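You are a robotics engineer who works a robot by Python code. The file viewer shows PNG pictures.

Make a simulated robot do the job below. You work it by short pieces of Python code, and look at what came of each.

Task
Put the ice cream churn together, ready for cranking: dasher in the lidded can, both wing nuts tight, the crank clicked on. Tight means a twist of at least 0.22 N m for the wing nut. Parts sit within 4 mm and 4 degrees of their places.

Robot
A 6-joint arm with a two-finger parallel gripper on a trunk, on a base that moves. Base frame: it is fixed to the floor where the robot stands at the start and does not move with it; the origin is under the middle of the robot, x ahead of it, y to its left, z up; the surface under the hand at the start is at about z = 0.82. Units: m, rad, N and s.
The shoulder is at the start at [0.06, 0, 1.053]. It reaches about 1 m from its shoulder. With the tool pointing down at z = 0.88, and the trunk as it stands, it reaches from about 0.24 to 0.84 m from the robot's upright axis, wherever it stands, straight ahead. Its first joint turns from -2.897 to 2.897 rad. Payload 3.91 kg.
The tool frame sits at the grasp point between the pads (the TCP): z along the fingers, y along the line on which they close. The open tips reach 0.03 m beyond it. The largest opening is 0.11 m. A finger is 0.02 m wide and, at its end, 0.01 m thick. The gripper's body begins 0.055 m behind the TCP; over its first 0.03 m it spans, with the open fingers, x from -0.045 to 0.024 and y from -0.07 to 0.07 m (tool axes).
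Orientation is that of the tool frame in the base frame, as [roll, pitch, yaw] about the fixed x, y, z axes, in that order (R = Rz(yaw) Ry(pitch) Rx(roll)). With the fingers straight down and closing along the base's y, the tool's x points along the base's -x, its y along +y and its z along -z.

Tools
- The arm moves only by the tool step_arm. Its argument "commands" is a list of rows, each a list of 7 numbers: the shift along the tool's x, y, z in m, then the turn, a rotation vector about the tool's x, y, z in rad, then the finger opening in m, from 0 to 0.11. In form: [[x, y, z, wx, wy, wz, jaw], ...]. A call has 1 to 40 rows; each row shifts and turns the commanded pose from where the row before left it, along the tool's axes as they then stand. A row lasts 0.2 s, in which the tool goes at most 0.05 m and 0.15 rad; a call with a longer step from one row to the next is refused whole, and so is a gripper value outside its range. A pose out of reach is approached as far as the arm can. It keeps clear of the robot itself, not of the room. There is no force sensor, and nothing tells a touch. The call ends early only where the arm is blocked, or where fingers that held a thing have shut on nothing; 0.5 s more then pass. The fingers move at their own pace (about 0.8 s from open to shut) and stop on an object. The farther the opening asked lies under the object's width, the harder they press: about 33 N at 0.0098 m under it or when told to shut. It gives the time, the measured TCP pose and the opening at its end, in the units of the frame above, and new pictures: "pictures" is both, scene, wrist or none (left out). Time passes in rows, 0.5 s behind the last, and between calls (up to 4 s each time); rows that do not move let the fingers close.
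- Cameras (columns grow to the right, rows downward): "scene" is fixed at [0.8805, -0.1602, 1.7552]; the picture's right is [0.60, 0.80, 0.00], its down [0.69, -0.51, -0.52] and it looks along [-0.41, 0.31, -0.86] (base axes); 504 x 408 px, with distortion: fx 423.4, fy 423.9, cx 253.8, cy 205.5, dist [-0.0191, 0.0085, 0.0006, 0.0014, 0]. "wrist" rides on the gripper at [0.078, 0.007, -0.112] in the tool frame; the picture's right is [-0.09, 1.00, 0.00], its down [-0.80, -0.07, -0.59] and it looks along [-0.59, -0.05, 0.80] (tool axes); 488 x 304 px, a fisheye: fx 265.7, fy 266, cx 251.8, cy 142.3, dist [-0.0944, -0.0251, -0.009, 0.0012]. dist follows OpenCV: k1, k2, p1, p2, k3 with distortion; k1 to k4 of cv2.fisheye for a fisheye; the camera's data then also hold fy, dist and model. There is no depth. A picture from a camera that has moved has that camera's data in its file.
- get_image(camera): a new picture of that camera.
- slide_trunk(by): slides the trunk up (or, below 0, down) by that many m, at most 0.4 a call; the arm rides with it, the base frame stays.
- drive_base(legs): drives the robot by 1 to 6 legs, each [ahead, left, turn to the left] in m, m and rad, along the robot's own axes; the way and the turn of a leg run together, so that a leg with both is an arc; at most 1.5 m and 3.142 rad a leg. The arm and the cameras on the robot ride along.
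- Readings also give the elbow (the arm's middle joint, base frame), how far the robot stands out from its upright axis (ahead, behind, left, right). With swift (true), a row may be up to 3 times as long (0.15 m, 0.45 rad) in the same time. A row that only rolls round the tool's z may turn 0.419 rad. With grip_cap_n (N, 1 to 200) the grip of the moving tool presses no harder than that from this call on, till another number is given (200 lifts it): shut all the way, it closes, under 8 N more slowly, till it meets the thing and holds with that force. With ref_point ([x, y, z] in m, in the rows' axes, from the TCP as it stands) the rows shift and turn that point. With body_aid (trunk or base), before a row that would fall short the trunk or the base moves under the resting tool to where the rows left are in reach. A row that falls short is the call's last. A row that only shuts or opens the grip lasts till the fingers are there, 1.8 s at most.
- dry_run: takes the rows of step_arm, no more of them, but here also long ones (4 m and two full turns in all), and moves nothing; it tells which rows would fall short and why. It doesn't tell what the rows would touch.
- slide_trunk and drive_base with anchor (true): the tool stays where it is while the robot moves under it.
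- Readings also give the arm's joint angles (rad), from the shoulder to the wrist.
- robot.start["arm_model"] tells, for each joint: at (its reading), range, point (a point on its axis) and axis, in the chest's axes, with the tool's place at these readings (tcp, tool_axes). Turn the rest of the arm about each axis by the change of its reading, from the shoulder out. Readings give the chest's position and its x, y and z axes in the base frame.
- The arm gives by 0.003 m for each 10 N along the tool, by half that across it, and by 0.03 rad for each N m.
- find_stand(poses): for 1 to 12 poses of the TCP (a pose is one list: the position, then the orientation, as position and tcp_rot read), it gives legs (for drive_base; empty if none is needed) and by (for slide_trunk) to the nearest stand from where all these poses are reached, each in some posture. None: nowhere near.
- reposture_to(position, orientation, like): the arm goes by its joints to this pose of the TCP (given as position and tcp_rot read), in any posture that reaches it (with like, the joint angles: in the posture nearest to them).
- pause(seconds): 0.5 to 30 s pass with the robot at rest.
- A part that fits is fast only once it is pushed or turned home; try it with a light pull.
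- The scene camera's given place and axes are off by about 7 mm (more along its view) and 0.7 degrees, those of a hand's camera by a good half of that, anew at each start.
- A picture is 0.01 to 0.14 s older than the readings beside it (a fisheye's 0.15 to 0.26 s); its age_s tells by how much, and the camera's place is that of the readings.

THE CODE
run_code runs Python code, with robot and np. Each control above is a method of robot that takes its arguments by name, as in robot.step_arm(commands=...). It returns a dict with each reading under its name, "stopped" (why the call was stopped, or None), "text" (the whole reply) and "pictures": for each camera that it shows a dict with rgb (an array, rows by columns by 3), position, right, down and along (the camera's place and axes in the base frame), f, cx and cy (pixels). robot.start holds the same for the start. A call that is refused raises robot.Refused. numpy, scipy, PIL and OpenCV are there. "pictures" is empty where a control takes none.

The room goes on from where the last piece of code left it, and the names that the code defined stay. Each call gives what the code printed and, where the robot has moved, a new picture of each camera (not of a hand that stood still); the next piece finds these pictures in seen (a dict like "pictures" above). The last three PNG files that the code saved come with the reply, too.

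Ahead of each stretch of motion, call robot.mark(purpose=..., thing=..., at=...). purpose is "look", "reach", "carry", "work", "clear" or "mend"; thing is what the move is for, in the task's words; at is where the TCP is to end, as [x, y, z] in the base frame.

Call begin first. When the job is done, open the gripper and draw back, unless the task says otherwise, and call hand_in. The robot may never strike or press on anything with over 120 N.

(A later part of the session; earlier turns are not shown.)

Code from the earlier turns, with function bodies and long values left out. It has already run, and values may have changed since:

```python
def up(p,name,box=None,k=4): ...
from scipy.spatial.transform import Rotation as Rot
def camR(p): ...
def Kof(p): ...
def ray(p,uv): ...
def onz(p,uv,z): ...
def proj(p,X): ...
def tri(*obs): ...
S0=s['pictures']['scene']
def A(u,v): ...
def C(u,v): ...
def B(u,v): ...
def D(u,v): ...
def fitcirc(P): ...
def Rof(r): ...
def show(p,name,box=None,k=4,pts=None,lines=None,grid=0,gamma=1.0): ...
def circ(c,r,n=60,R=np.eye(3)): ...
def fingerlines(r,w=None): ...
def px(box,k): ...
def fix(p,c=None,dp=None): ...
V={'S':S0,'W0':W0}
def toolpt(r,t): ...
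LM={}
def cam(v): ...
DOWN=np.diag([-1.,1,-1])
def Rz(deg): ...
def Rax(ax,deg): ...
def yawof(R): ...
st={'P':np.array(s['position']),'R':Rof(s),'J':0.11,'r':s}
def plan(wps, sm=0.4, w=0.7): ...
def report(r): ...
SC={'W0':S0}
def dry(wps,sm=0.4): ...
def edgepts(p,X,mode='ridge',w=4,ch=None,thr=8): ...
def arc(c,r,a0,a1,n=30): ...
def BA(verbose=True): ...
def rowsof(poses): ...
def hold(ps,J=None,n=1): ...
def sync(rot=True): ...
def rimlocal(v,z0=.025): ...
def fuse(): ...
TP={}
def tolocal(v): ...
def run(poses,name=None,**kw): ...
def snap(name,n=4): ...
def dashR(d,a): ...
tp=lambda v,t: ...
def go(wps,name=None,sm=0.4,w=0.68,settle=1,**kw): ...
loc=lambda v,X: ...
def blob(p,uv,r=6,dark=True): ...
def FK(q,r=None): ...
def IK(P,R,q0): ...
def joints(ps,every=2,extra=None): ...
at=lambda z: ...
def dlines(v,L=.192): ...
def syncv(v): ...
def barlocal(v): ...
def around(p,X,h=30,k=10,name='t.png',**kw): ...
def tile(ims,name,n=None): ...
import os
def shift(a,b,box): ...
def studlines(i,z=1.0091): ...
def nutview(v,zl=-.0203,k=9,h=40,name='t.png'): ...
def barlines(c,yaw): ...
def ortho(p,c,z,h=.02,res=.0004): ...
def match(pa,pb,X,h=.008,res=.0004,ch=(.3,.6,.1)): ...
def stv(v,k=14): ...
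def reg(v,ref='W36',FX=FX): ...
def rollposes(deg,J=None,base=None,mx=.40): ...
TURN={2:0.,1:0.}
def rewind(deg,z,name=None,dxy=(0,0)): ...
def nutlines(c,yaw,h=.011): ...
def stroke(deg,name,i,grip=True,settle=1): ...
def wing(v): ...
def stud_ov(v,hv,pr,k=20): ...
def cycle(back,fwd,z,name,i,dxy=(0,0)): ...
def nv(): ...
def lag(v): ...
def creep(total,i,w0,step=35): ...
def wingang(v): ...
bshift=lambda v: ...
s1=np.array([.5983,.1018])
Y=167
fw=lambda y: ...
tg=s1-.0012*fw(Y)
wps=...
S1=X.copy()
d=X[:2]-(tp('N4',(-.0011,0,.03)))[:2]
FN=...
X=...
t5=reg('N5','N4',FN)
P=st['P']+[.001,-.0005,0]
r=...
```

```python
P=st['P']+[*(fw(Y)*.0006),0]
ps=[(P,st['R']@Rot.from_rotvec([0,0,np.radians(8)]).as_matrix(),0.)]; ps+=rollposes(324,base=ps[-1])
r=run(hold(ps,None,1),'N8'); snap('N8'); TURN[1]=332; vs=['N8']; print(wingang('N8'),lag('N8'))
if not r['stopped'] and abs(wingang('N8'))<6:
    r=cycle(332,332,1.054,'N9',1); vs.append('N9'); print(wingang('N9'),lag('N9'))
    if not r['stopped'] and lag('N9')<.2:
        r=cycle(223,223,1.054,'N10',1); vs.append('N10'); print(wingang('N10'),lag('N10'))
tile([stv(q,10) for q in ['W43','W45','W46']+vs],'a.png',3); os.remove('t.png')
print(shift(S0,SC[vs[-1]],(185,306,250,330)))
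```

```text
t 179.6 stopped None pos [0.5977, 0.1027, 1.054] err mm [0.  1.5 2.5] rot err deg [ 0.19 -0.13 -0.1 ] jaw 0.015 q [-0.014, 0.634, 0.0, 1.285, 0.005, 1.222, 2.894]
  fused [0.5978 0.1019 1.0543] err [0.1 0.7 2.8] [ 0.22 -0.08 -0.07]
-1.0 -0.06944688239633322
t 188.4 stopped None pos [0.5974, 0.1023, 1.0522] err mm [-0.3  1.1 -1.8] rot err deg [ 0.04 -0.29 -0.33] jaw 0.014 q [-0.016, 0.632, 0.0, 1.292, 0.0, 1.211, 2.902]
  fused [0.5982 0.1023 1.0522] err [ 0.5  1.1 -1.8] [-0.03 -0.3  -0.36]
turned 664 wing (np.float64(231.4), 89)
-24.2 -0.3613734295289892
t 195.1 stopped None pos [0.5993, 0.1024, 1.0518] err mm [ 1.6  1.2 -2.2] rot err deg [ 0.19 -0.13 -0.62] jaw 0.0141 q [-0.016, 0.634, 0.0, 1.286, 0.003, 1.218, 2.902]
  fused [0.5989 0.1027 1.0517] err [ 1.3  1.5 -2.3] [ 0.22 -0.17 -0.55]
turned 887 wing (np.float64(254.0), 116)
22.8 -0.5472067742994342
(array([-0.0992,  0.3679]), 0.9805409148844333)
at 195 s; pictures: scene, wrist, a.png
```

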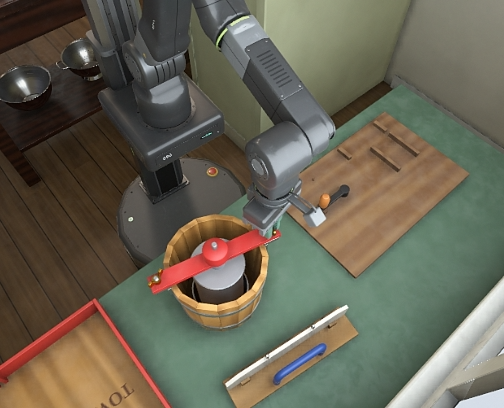

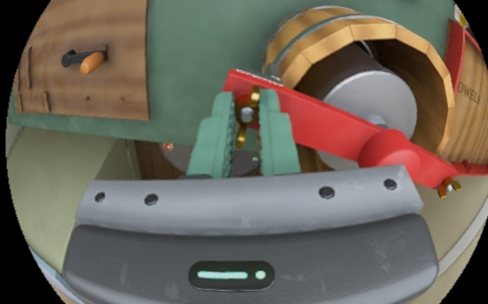

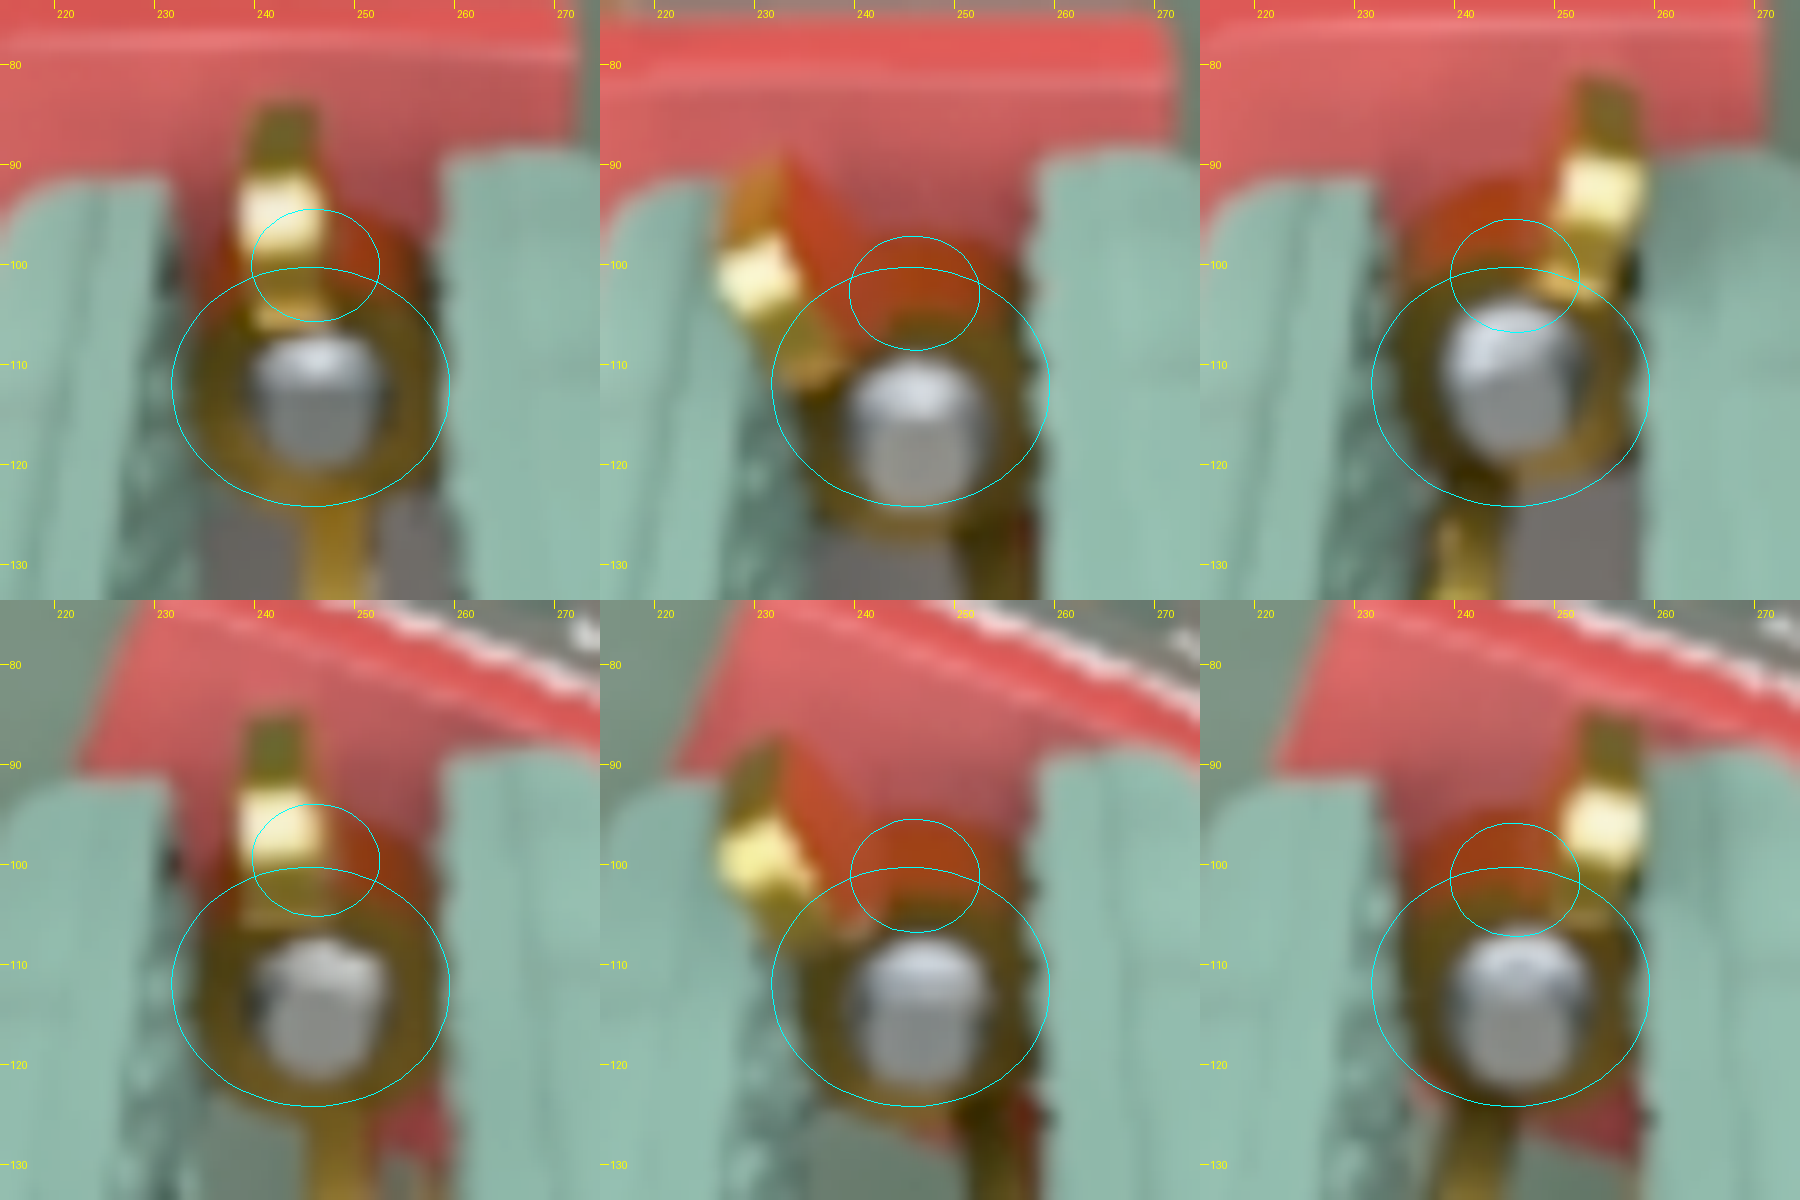

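```python
TURN[1]+=5
def creep(total,i,a0,step=35):
    n=int(np.ceil(total/step-1e-6)); vs=[]
    for k in range(n):
        v=nv(); r=stroke(total/n,v,i,grip=False,settle=0); vs.append(v)
        print('   ',v,'wing',wingang(v),'lag',round(lag(v),2))
        if r['stopped'] or lag(v)>.1 or wingang(v)<a0-6: print('resists'); return vs,True
    return vs,False
r=cycle(332,332,1.0538,'N11',1); vs=['N11']; print(wingang('N11'),lag('N11'))
if not r['stopped'] and lag('N11')<0 and wingang('N11')>-11:
    r=cycle(207,103,1.0535,'N12',1); vs.append('N12'); print(wingang('N12'),lag('N12'))
    if lag('N12')<0.05 and wingang('N12')>15:
        q,res=creep(104,1,22); vs+=q
tile([stv(q,10) for q in ['W47']+vs],'a.png',3); os.remove('t.png')
```

```text
t 204.0 stopped None pos [0.597, 0.1018, 1.0527] err mm [-0.7  0.6 -1.1] rot err deg [ 0.13  0.09 -0.5 ] jaw 0.0147 q [-0.014, 0.634, 0.0, 1.288, 0.003, 1.22, 2.901]
  fused [0.5969 0.1019 1.0521] err [-0.8  0.7 -1.7] [ 0.17  0.06 -0.5 ]
turned 1224 wing (np.float64(239.5), 192)
-8.3 -0.4970263442127065
t 210.1 stopped None pos [0.5989, 0.1019, 1.0531] err mm [ 1.2  0.7 -0.4] rot err deg [ 0.28  0.2  -0.11] jaw 0.014 q [-0.016, 0.635, 0.0, 1.285, 0.005, 1.223, 1.08]
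  fused [0.5985 0.1025 1.0522] err [ 0.8  1.4 -1.3] [ 0.23  0.12 -0.17]
turned 1327 wing (np.float64(250.7), 191)
18.2 -0.1668543519568807
t 210.8 stopped None pos [0.5992, 0.1019, 1.0529] err mm [ 1.5  0.7 -0.6] rot err deg [ 0.4  -0.07  0.01] jaw 0.014 q [-0.014, 0.632, 0.0, 1.288, 0.007, 1.218, 1.681]
  fused [0.599  0.1022 1.0524] err [ 1.3  1.  -1.1] [ 0.4  -0.09  0.02]
turned 1361.6666666666667
    W59 wing 21.3 lag 0.02
t 211.6 stopped None pos [0.5993, 0.1022, 1.0525] err mm [ 1.6  1.  -1. ] rot err deg [ 0.28 -0.2   0.07] jaw 0.014 q [-0.014, 0.634, 0.0, 1.286, 0.005, 1.218, 2.286]
  fused [0.5985 0.1018 1.052 ] err [ 0.9  0.7 -1.5] [ 0.32 -0.15  0.06]
turned 1396.3333333333335
    W60 wing 21.9 lag 0.06
t 212.4 stopped None pos [0.5994, 0.1018, 1.0524] err mm [ 1.7  0.6 -1.1] rot err deg [ 0.19 -0.36 -0.05] jaw 0.014 q [-0.016, 0.632, 0.0, 1.29, 0.003, 1.213, 2.894]
  fused [0.5986 0.1019 1.0528] err [ 0.9  0.8 -0.7] [ 0.12 -0.38  0.03]
turned 1431.0000000000002
    W61 wing 22.2 lag 0.03
at 212 s; pictures: scene, wrist, a.png
```

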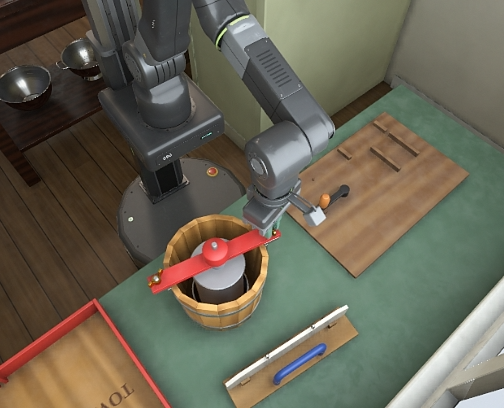

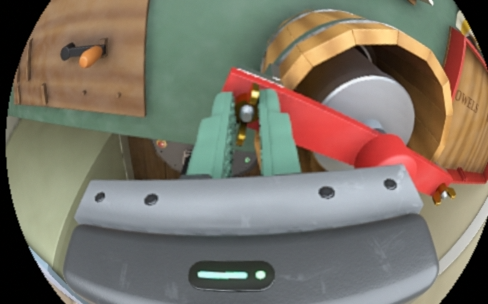

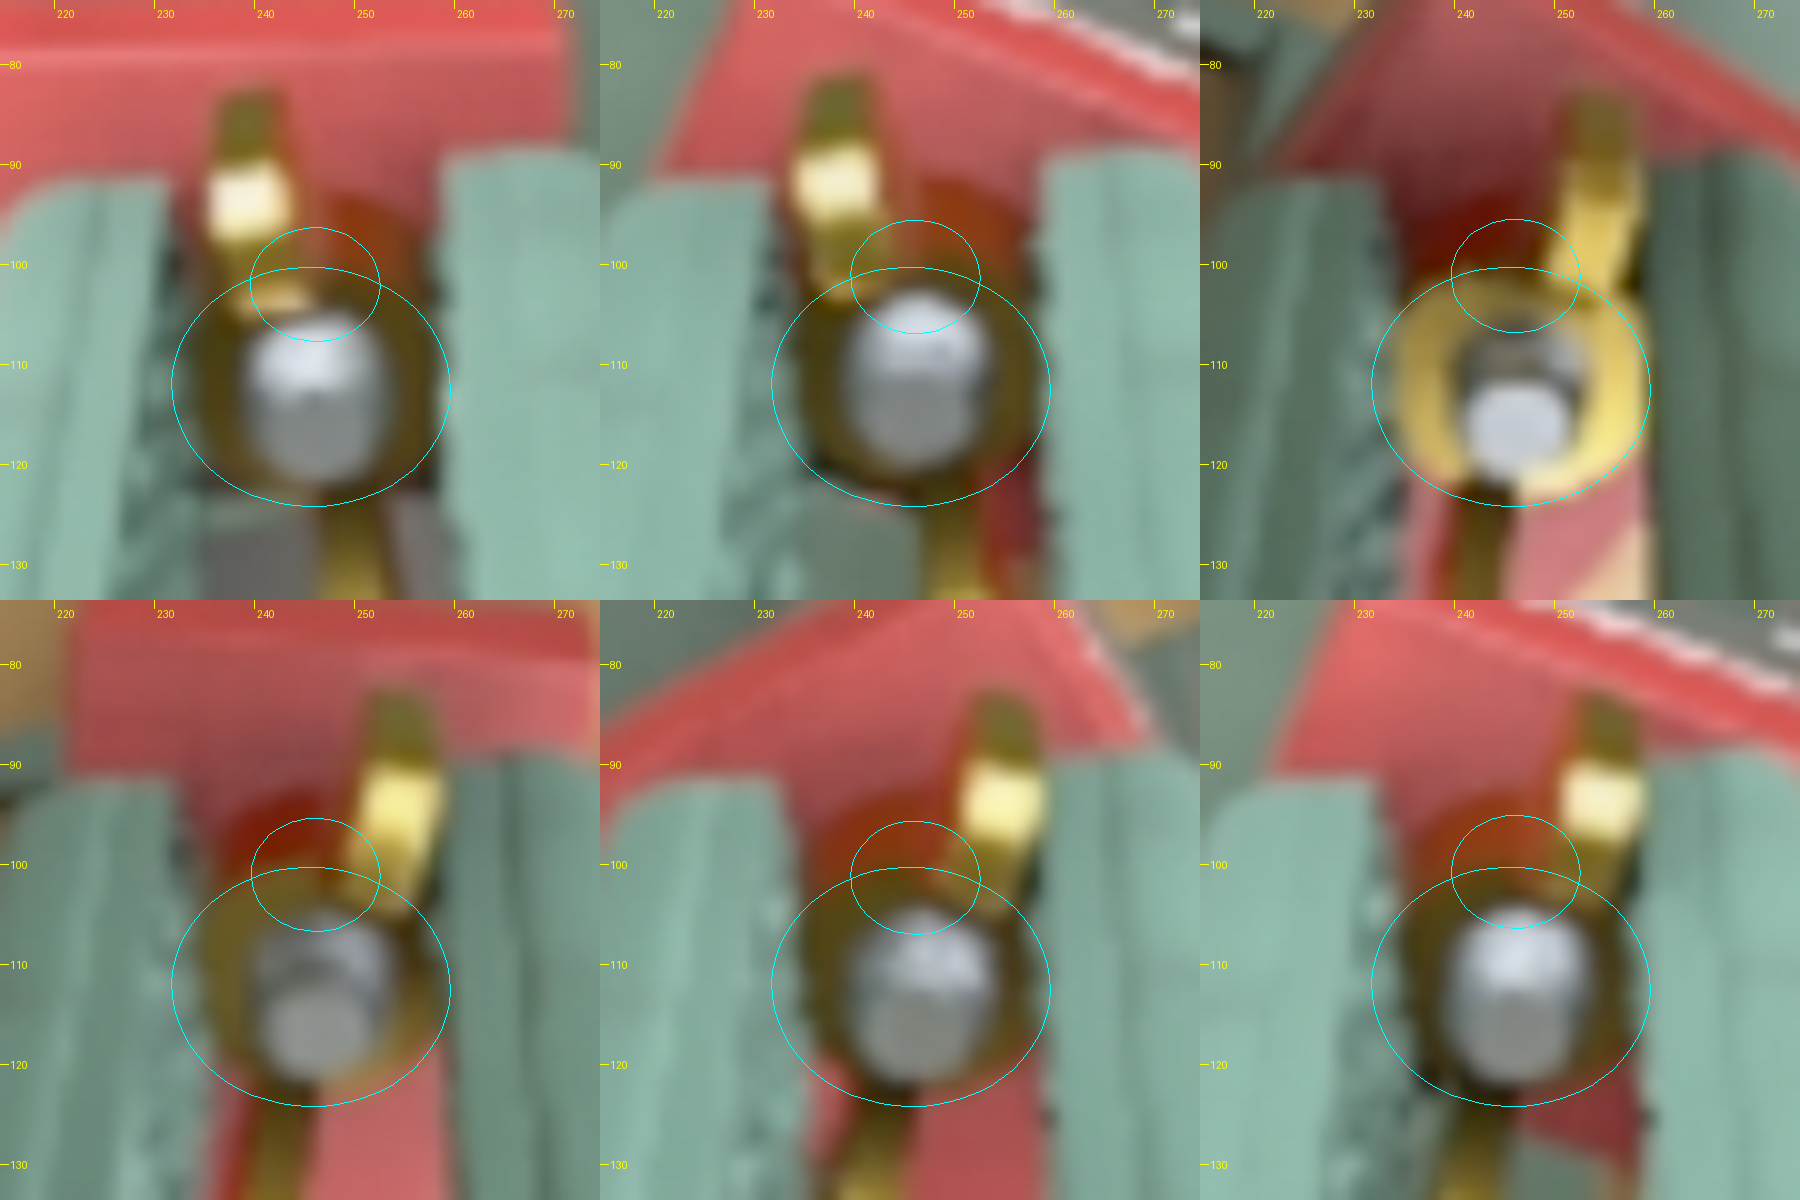

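```python
v=nv(); r=cycle(180,44,1.0535,v,1); vs=[v]; print(v,wingang(v),lag(v))
for k in range(8):
    if r['stopped'] or lag(v)>.8 or r['gripper_width']>.0155: break
    d=max(3.5,min(44,wingang(v)+23+1))
    v=nv(); r=stroke(d,v,1,grip=False); vs.append(v); print('   ',v,'step',round(d,1),'wing',wingang(v),'lag',round(lag(v),2))
tile([stv(q,9) for q in vs],'a.png',3); os.remove('t.png')
print(shift(S0,SC[vs[-1]],(185,306,250,330)))
```

```text
t 217.0 stopped None pos [0.5982, 0.1018, 1.0526] err mm [ 0.5  0.6 -0.9] rot err deg [ 0.02 -0.14  0.32] jaw 0.0148 q [-0.014, 0.632, 0.0, 1.29, 0.003, 1.215, 0.517]
  fused [0.5982 0.1016 1.0526] err [ 0.5  0.5 -0.9] [ 0.12 -0.18  0.21]
turned 1475.0000000000002 wing (np.float64(247.1), 260)
W62 7.4 0.21403395836931963
t 217.9 stopped None pos [0.5985, 0.1014, 1.0527] err mm [ 0.8  0.2 -0.8] rot err deg [ 0.23 -0.17 -0.02] jaw 0.014 q [-0.014, 0.632, 0.0, 1.288, 0.003, 1.216, 1.066]
  fused [0.598  0.1011 1.0528] err [ 0.3 -0.1 -0.7] [ 0.18 -0.23  0.04]
turned 1506.4000000000003
    W63 step 31.4 wing -16.9 lag 0.04
t 218.5 stopped None pos [0.5984, 0.1017, 1.0527] err mm [ 0.7  0.5 -0.8] rot err deg [ 0.22 -0.07  0.37] jaw 0.0141 q [-0.016, 0.632, 0.0, 1.288, 0.003, 1.216, 1.185]
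  fused [0.5986 0.1011 1.0529] err [ 0.9 -0.  -0.6] [ 0.24 -0.13  0.4 ]
turned 1513.5000000000002
    W64 step 7.1 wing -19.7 lag 0.4
t 218.9 stopped None pos [0.5984, 0.1017, 1.0527] err mm [ 0.7  0.5 -0.8] rot err deg [ 0.21 -0.09  1.01] jaw 0.0141 q [-0.016, 0.632, 0.0, 1.288, 0.002, 1.216, 1.251]
  fused [0.5988 0.1014 1.0522] err [ 1.1  0.2 -1.3] [ 0.14 -0.12  0.99]
turned 1517.8000000000002
    W65 step 4.3 wing -20.3 lag 0.99
(array([-0.0757,  0.3388]), 0.9815700378620043)
at 219 s; pictures: scene, wrist, a.png
```

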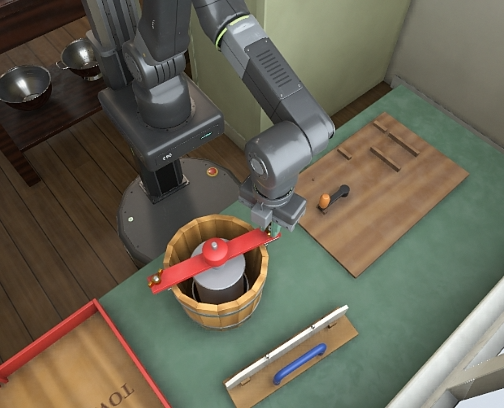

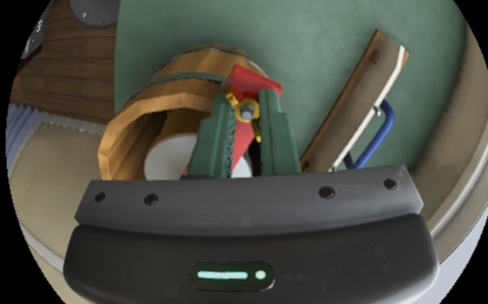

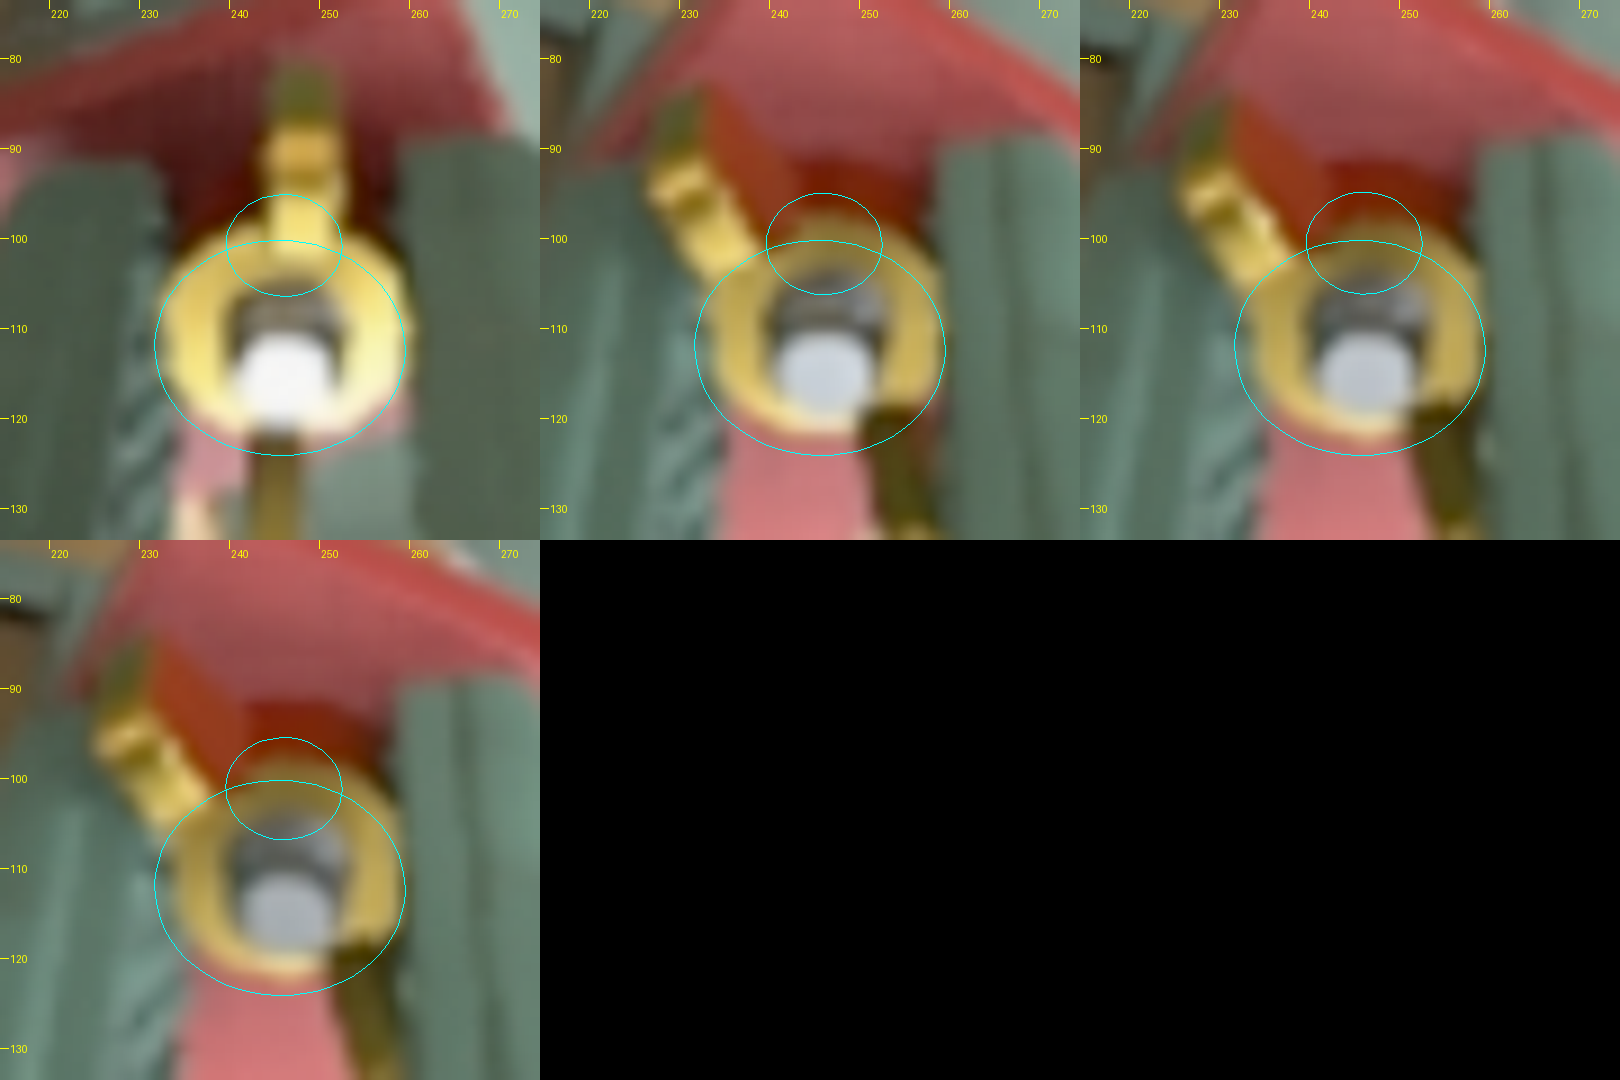

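```python
robot.mark(purpose='clear',thing='second wing nut',at=[.598,.11,1.1])
r=run(hold([],.045,1))
hb=LM['hub']; d=hb-LM['knob']; yc=np.degrees(np.arctan2(-d[0],d[1]))-90; print(hb,yc); Rk=Rz(yc)@DOWN
if r['gripper_width']>.04:
    robot.mark(purpose='reach',thing='crank',at=[hb[0],hb[1],.863])
    st['P']=st['P']+[.0007,.0004,0]; P=st['P']
    r=go([((P[0],P[1],1.09),None,None,.1),((.585,.2,1.1),Rz(-78)@DOWN,None,.18),((hb[0],hb[1]-.01,.99),Rk,None,.2),((hb[0],hb[1],.915),Rk,None,.1)],'K1',settle=2)
    snap('K1')
    around(cam('K1'),hb,40,12,'b.png',grid=10,gamma=.6,lines=[circ(hb,.012),circ((*hb[:2],.829),.012)]); print(proj(cam('K1'),hb))
    show(fix(SC['K1']),'c.png',(130,195,290,335),7)
```

```text
t 219.7 stopped None pos [0.598, 0.1013, 1.053] err mm [ 0.3  0.1 -0.5] rot err deg [ 0.23 -0.14 -0.08] jaw 0.045 q [-0.016, 0.632, 0.0, 1.288, 0.002, 1.218, 1.271]
[0.55   0.3931 0.85  ] -86.02186437118885
t 224.0 stopped None pos [0.5509, 0.3945, 0.9172] err mm [0.9 1.4 2.2] rot err deg [-0.17  0.02 -0.01] jaw 0.045 q [-0.567, 0.829, 0.0, 1.395, -0.003, 0.918, 2.072]
  fused [0.5511 0.3937 0.9162] err [1.1 0.6 1.2] [-0.16  0.03 -0.01]
[245.5741  81.3127]
at 224 s; pictures: scene, wrist, b.png, c.png
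```

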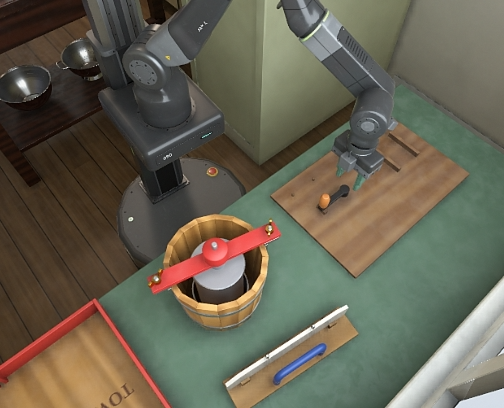

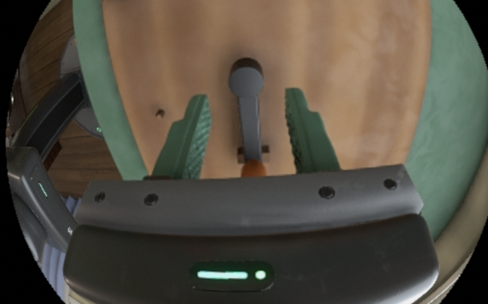

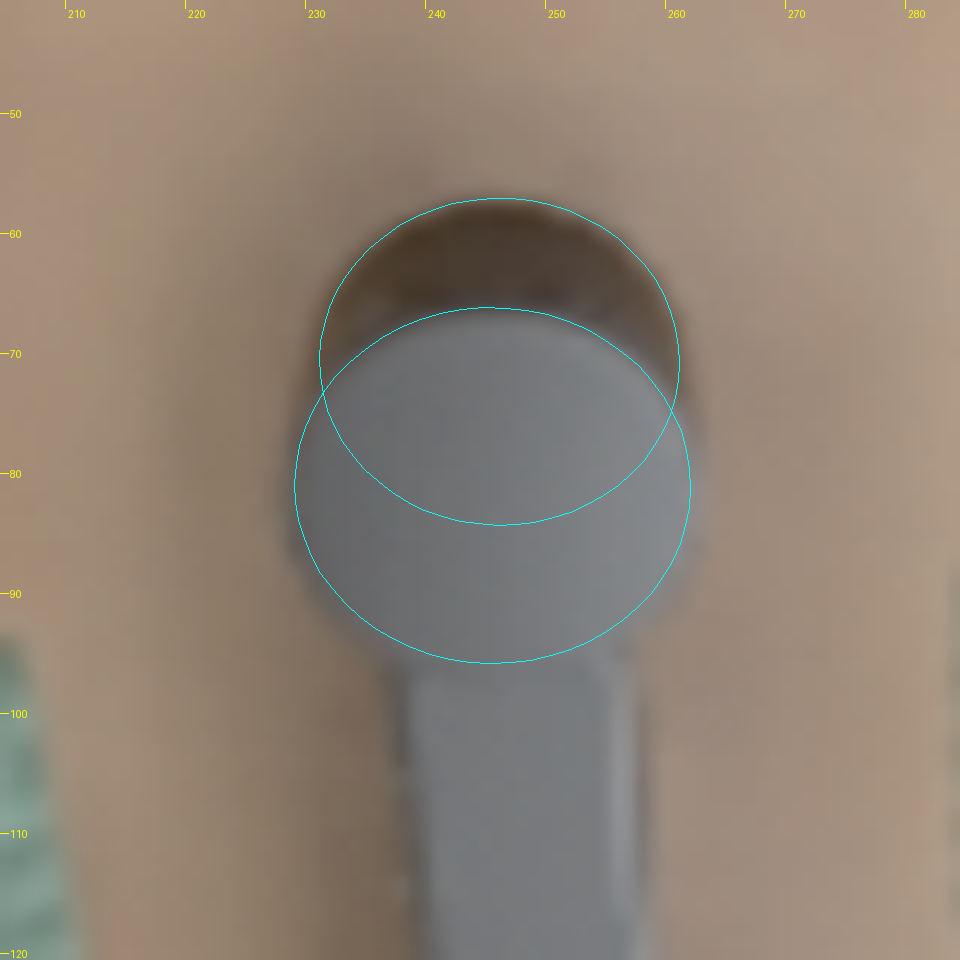

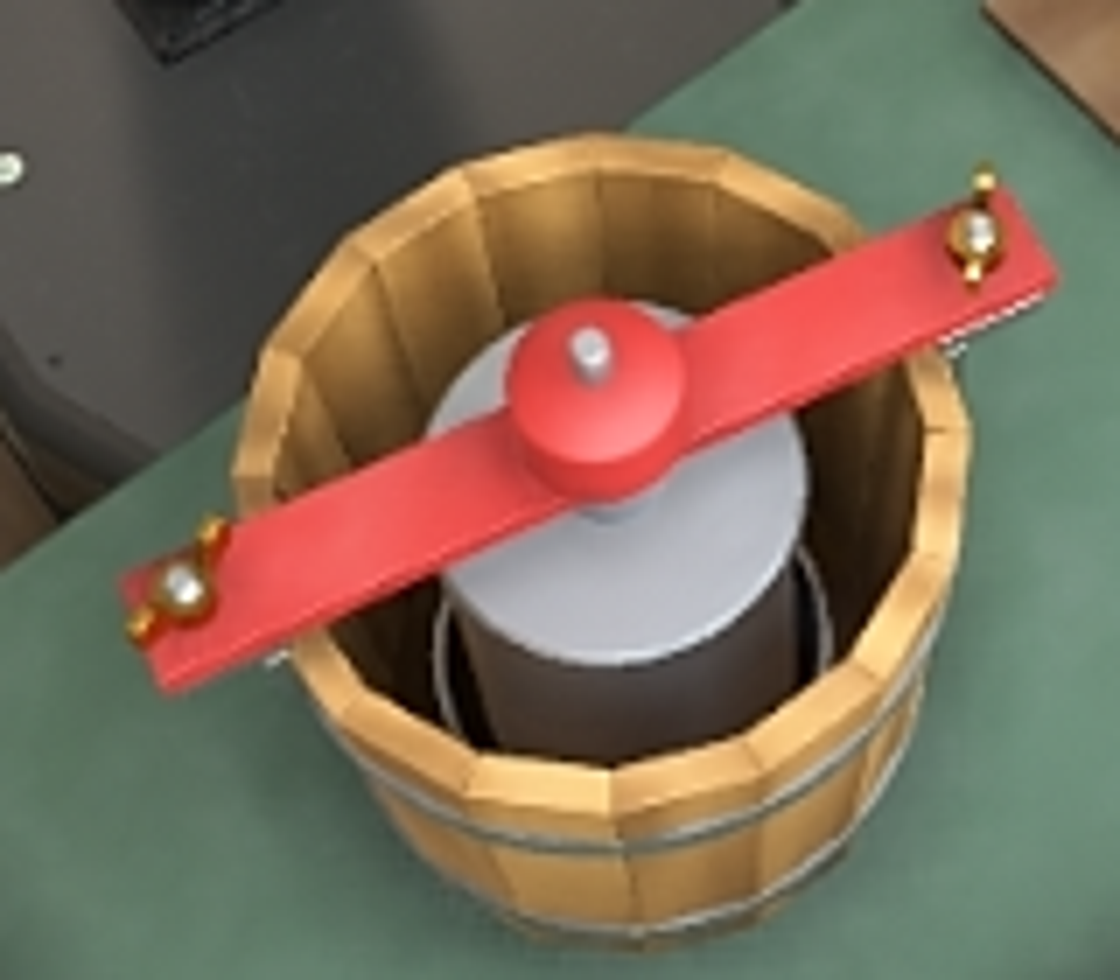

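```python
X=onz(cam('K1'),(245.9,82.3),.85); d=X[:2]-TP['K1'][0][:2]; print(X,d)
P=st['P'].copy();P[:2]+=d*.8;P[2]=.8628
r=go([(P+[0,0,.02],None,.04,.07),(P,None,.038,.05)],'K2',settle=0)
r=run(hold([],0.0,2),'K3'); snap('K3')
zh=.85-TP['K3'][0][2]
def hubview(v,extra=[],k=9): return around(tolocal(v),(0,0,-.028),42,k,grid=10,gamma=.6,lines=[circ((0,0,zh),.0125),circ((0,0,zh-.0205),.0125)]+extra)
ims=[hubview('K3')]
p=fix(SC['K1']); sp=onz(p,px((130,195),7)(590,345),1.0635); print('spigot',sp,zh)
if .022<r['gripper_width']<.027:
    sp=np.array([.5785,-.0108,1.0635])
    robot.mark(purpose='carry',thing='crank',at=[sp[0],sp[1],1.085])
    P=st['P']
    r=go([(P+[0,0,.04],None,None,.07),((.555,.33,1.06),None,None,.2),((.56,.24,1.15),None,None,.2),((sp[0],sp[1]+.015,1.15),None,None,.18),((*sp[:2],1.138),None,None,.08),((*sp[:2],1.128),None,None,.05)],'K4',settle=2); snap('K4')
    ims.append(hubview('K4',[circ((0,0,1.0635-TP['K4'][0][2]),.0045)]))
    around(fix(SC['K4']),sp,45,10,'b.png')
tile(ims,'a.png'); os.remove('t.png')
```

```text
[0.5503 0.3923 0.85  ] [-0.0008 -0.0014]
t 225.7 stopped None pos [0.5514, 0.3931, 0.8626] err mm [ 2.   1.1 -0.2] rot err deg [-0.06  0.03 -0.47] jaw 0.0368 q [-0.564, 0.92, 0.0, 1.414, 0.0, 0.808, 2.072]
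  fused [0.5508 0.3924 0.8628] err [ 1.4  0.4 -0. ] [-0.04  0.04 -0.36]
t 226.4 stopped None pos [0.5517, 0.3931, 0.8625] err mm [ 2.3  1.1 -0.3] rot err deg [-0.12  0.14 -0.47] jaw 0.0255 q [-0.564, 0.92, 0.0, 1.412, -0.002, 0.81, 2.073]
  fused [0.5511 0.3924 0.8627] err [ 1.7  0.4 -0.1] [-0.11  0.12 -0.37]
spigot [ 0.5771 -0.0101  1.0635] -0.012653755520145249
t 232.0 stopped None pos [0.5762, -0.012, 1.1266] err mm [-2.3 -1.2 -1.4] rot err deg [ 0.05  0.15 -0.47] jaw 0.0255 q [0.199, 0.574, 0.0, 1.159, 0.002, 1.408, 1.307]
  fused [ 0.5767 -0.0118  1.1267] err [-1.8 -1.  -1.3] [ 0.07  0.11 -0.37]
at 232 s; pictures: scene, wrist, b.png, a.png
```

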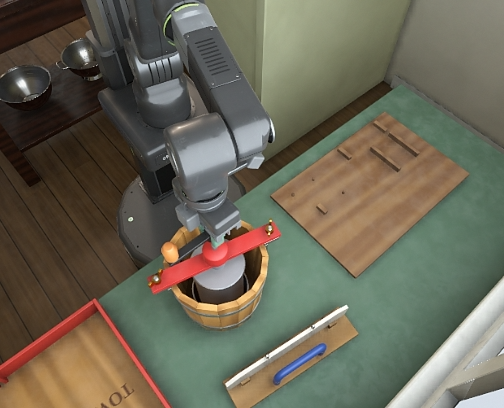

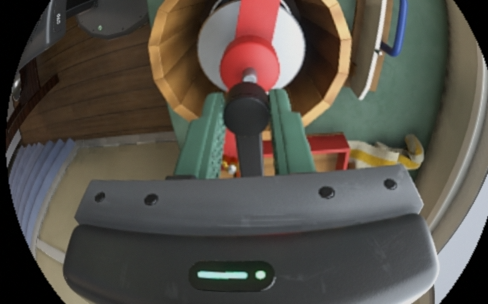

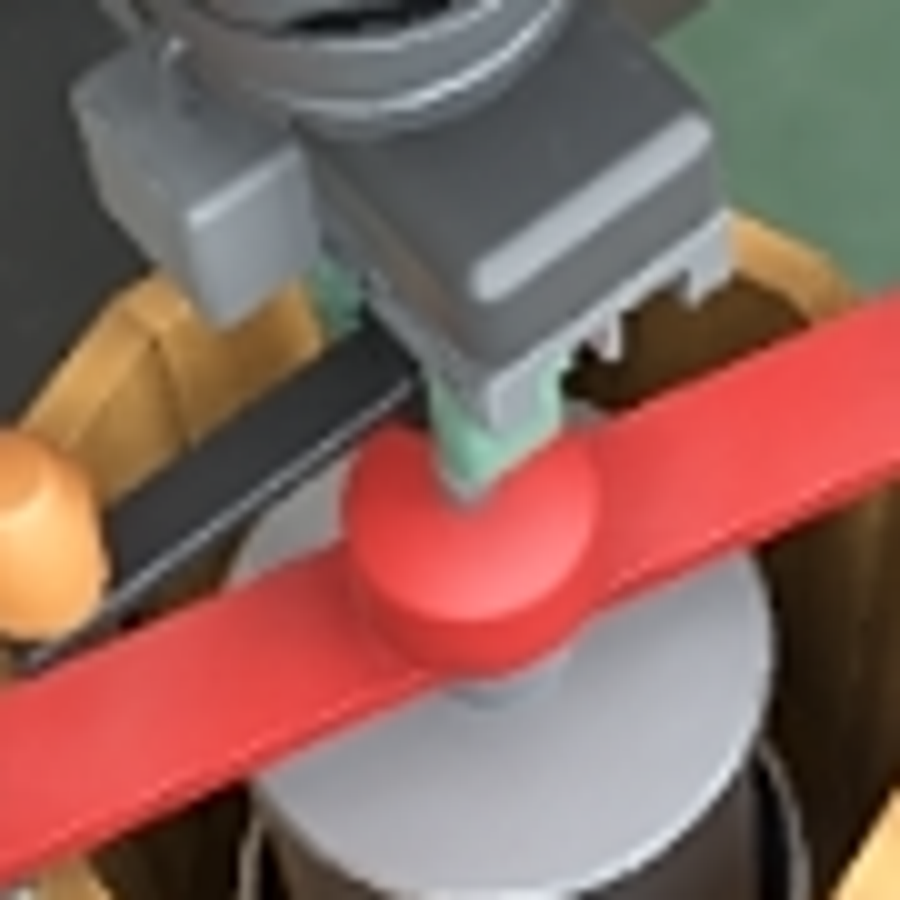

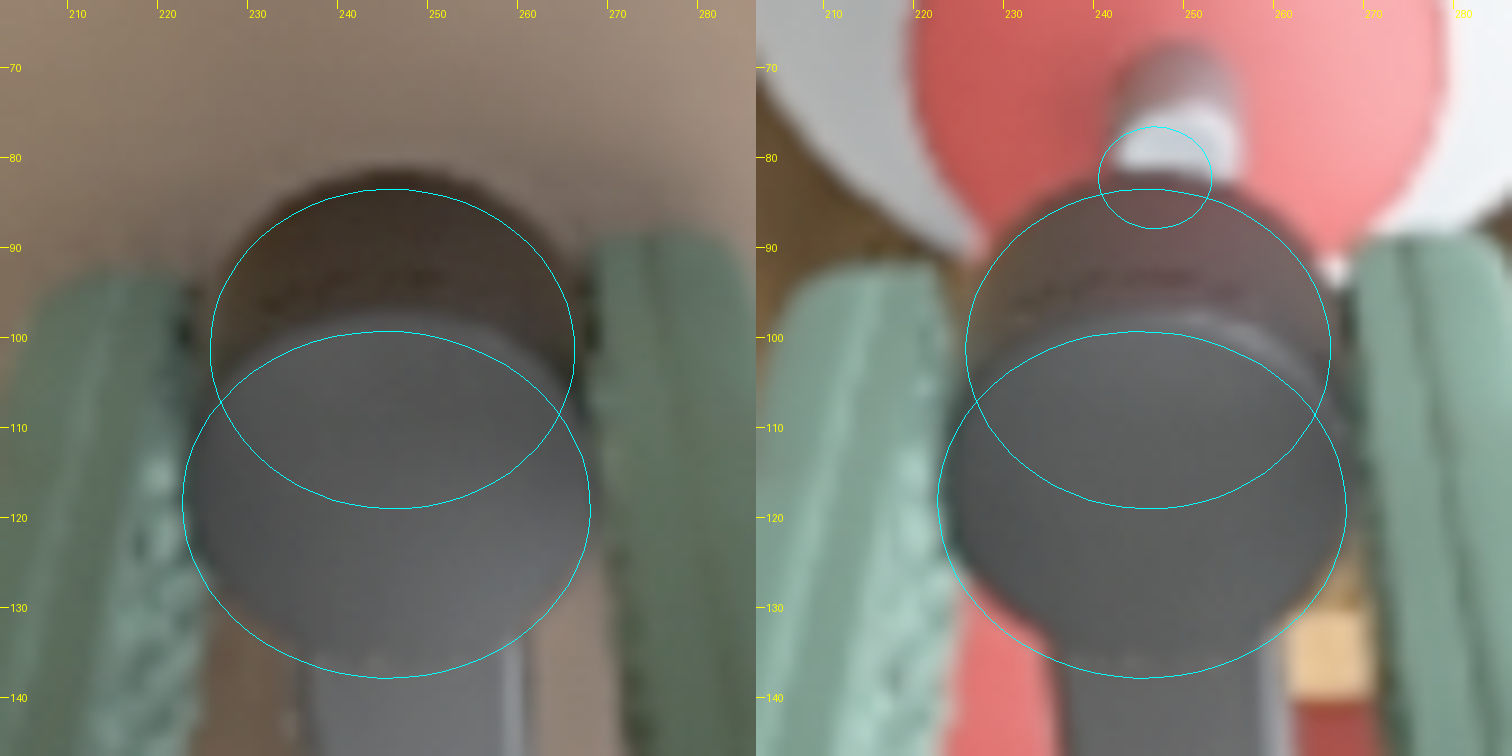

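```python
def circles(v):
    p=tolocal(v); z=TP[v][0][2]; out=[]
    for zz,rr,arcs,mode,ch in((1.041,.024,[(95,150),(210,265)],'down',(1,-.5,-.5)),(.985,.0536,[(60,135),(225,300)],'down',None)):
        e=np.vstack([edgepts(p,arc((0,0,zz-z),rr,a,b,10),mode,w=6,ch=ch,thr=4) for a,b in arcs])
        c=fitcirc(onz(p,e,zz-z)); out.append(np.round(np.r_[c[0],c[1],c[2]]*1000,1))
    return out
print('K4',circles('K4'),onz(tolocal('K4'),(249.3,80.2),1.0635-TP['K4'][0][2]))
P=st['P']+[.0015,.0008,0];P[2]=1.101
r=go([(P+[0,0,.012],None,None,.04),(P,None,None,.025)],'K5',settle=2); snap('K5')
print('K5',circles('K5'))
tile([show(tolocal(v),'t.png',(170,0,330,150),5,gamma=.7,grid=10,lines=[circ((-.0009,0.0002,zz-TP[v][0][2]),rr) for zz,rr in((1.018,.024),(1.042,.024),(.985,.0536))]) for v in('K4','K5')],'a.png'); os.remove('t.png')
```

```text
K4 [array([-4.4,  2. , 23.4,  0.5]), array([-2.7,  2.6, 53.9,  0.4])] [-0.0016  0.0018 -0.0632]
t 234.0 stopped None pos [0.5797, -0.0103, 1.1011] err mm [-0.3 -0.3  0.1] rot err deg [ 0.05  0.09 -0.3 ] jaw 0.0255 q [0.195, 0.599, 0.0, 1.199, 0.002, 1.344, 1.311]
  fused [ 0.5789 -0.0113  1.1012] err [-1.1 -1.3  0.2] [ 0.05  0.12 -0.35]
K5 [array([-4.1, -0.2, 23. ,  0.7]), array([-0. ,  0.1, 54.2,  0.7])]
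at 234 s; pictures: scene, wrist, a.png
```

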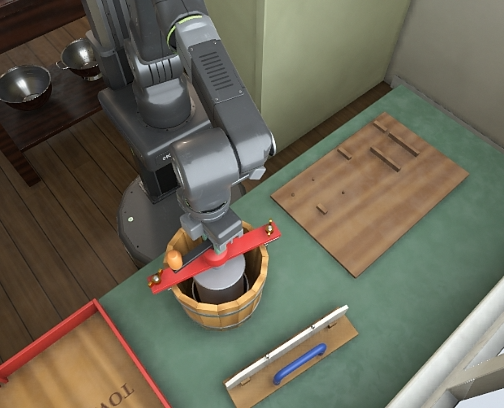

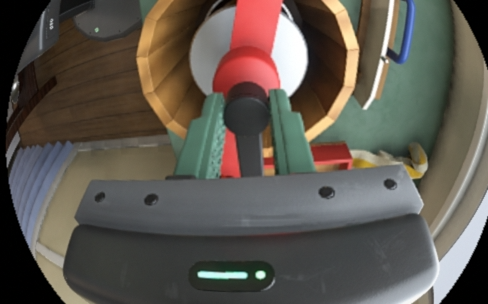

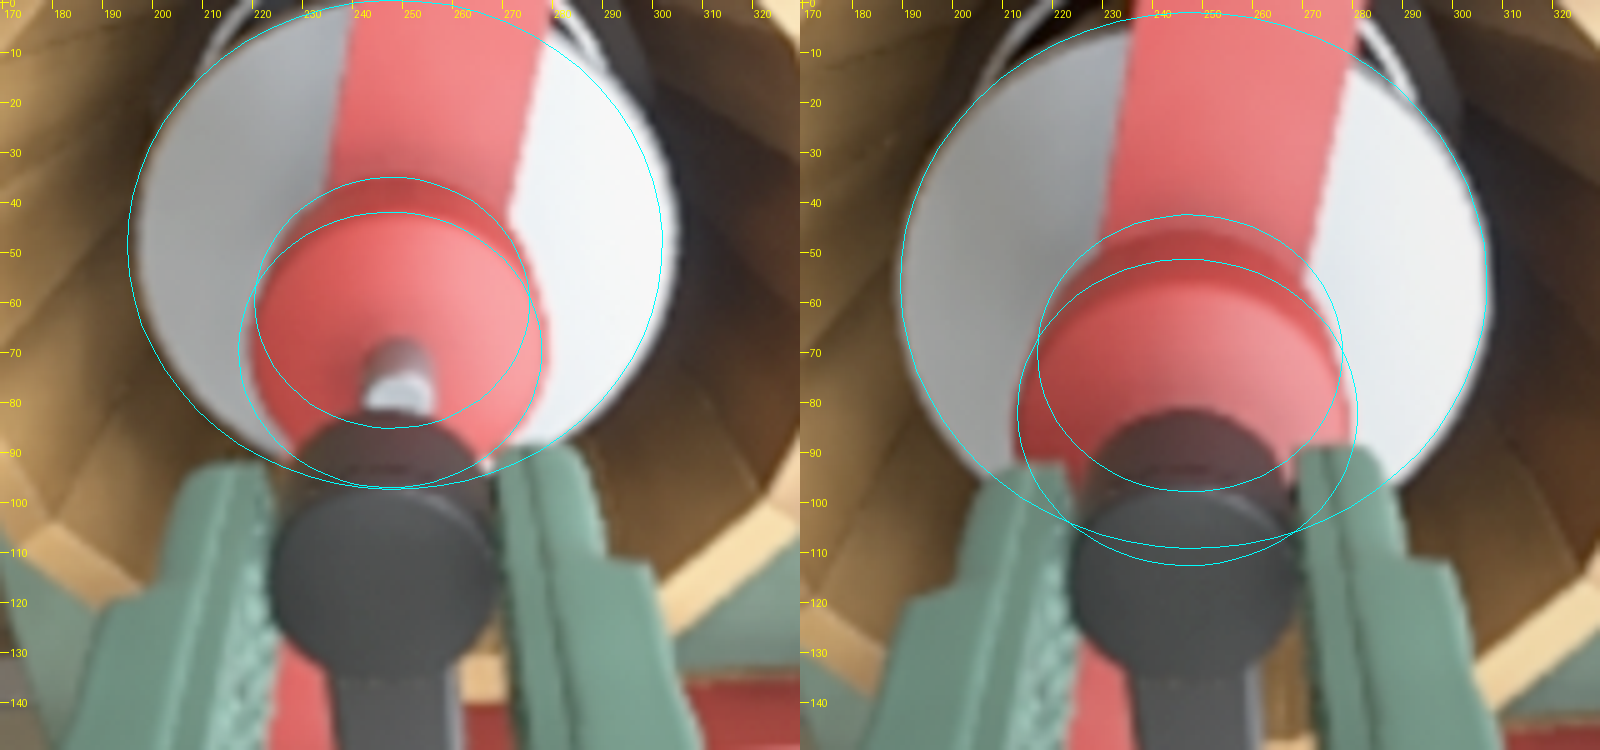

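```python
robot.mark(purpose='work',thing='crank',at=[.578,-.011,1.084])
P=st['P']+[-.0007,-.0017,0]
r=go([(P-[0,0,.002],None,None,.007),((*P[:2],1.089),None,None,.02)],'K6',sm=.2,settle=1); snap('K6')
print('K6',circles('K6'))
def hv(v): return show(tolocal(v),'t.png',(170,0,330,180),4,gamma=.7,grid=10,lines=[circ((-.0009,0.0002,zz-TP[v][0][2]),rr) for zz,rr in((1.018,.024),(1.042,.024),(.985,.0536))]+[circ((-.0009,.0002,zh),.013)])
tile([hv(v) for v in('K5','K6')],'a.png'); os.remove('t.png')
```

```text
t 235.5 stopped None pos [0.5775, -0.012, 1.0883] err mm [-1.8 -0.3 -0.7] rot err deg [ 0.05  0.09 -0.3 ] jaw 0.0255 q [0.199, 0.607, 0.0, 1.22, 0.002, 1.314, 1.307]
  fused [ 0.578  -0.0124  1.0881] err [-1.3 -0.7 -0.9] [ 0.05  0.09 -0.27]
K6 [array([-4.7,  1.1, 23.2,  0.5]), array([-2.5,  1.8, 53.6,  0.4])]
at 236 s; pictures: scene, wrist, a.png
```

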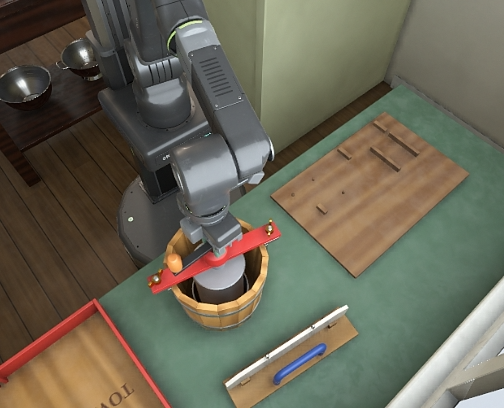

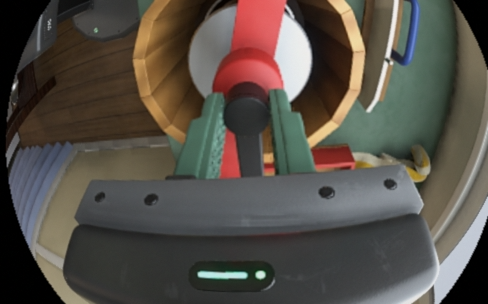

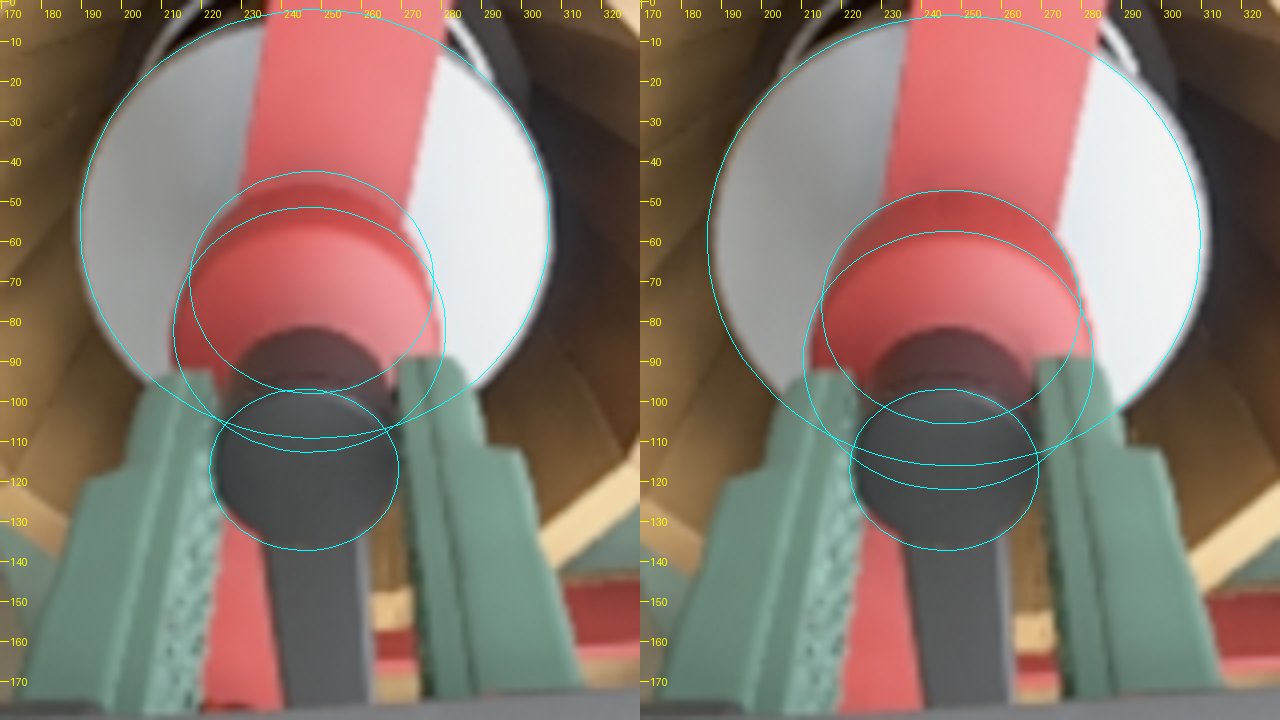

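```python
P=st['P']+[.0004,.0003,0]
r=go([((*P[:2],1.078),None,None,.015)],'K7',sm=.2,settle=1); snap('K7')
print('K7',circles('K7'),shift(V['K6'],V['K7'],(228,112,266,170)))
tile([hv(v) for v in('K6','K7')],'a.png'); os.remove('t.png')
```

```text
t 236.8 stopped None pos [0.5784, -0.0125, 1.0847] err mm [-1.3 -1.1  6.7] rot err deg [-0.12  0.03 -0.41] jaw 0.0255 q [0.199, 0.616, 0.0, 1.223, -0.002, 1.302, 1.309]
  fused [ 0.5784 -0.0121  1.0848] err [-1.3 -0.7  6.8] [-0.1   0.01 -0.38]
K7 [array([-4.9,  0.8, 23.3,  0.5]), array([-2.5,  1.1, 54.2,  0.3])] (array([0.1566, 1.7583]), 0.9881271672503551)
at 237 s; pictures: scene, wrist, a.png
```

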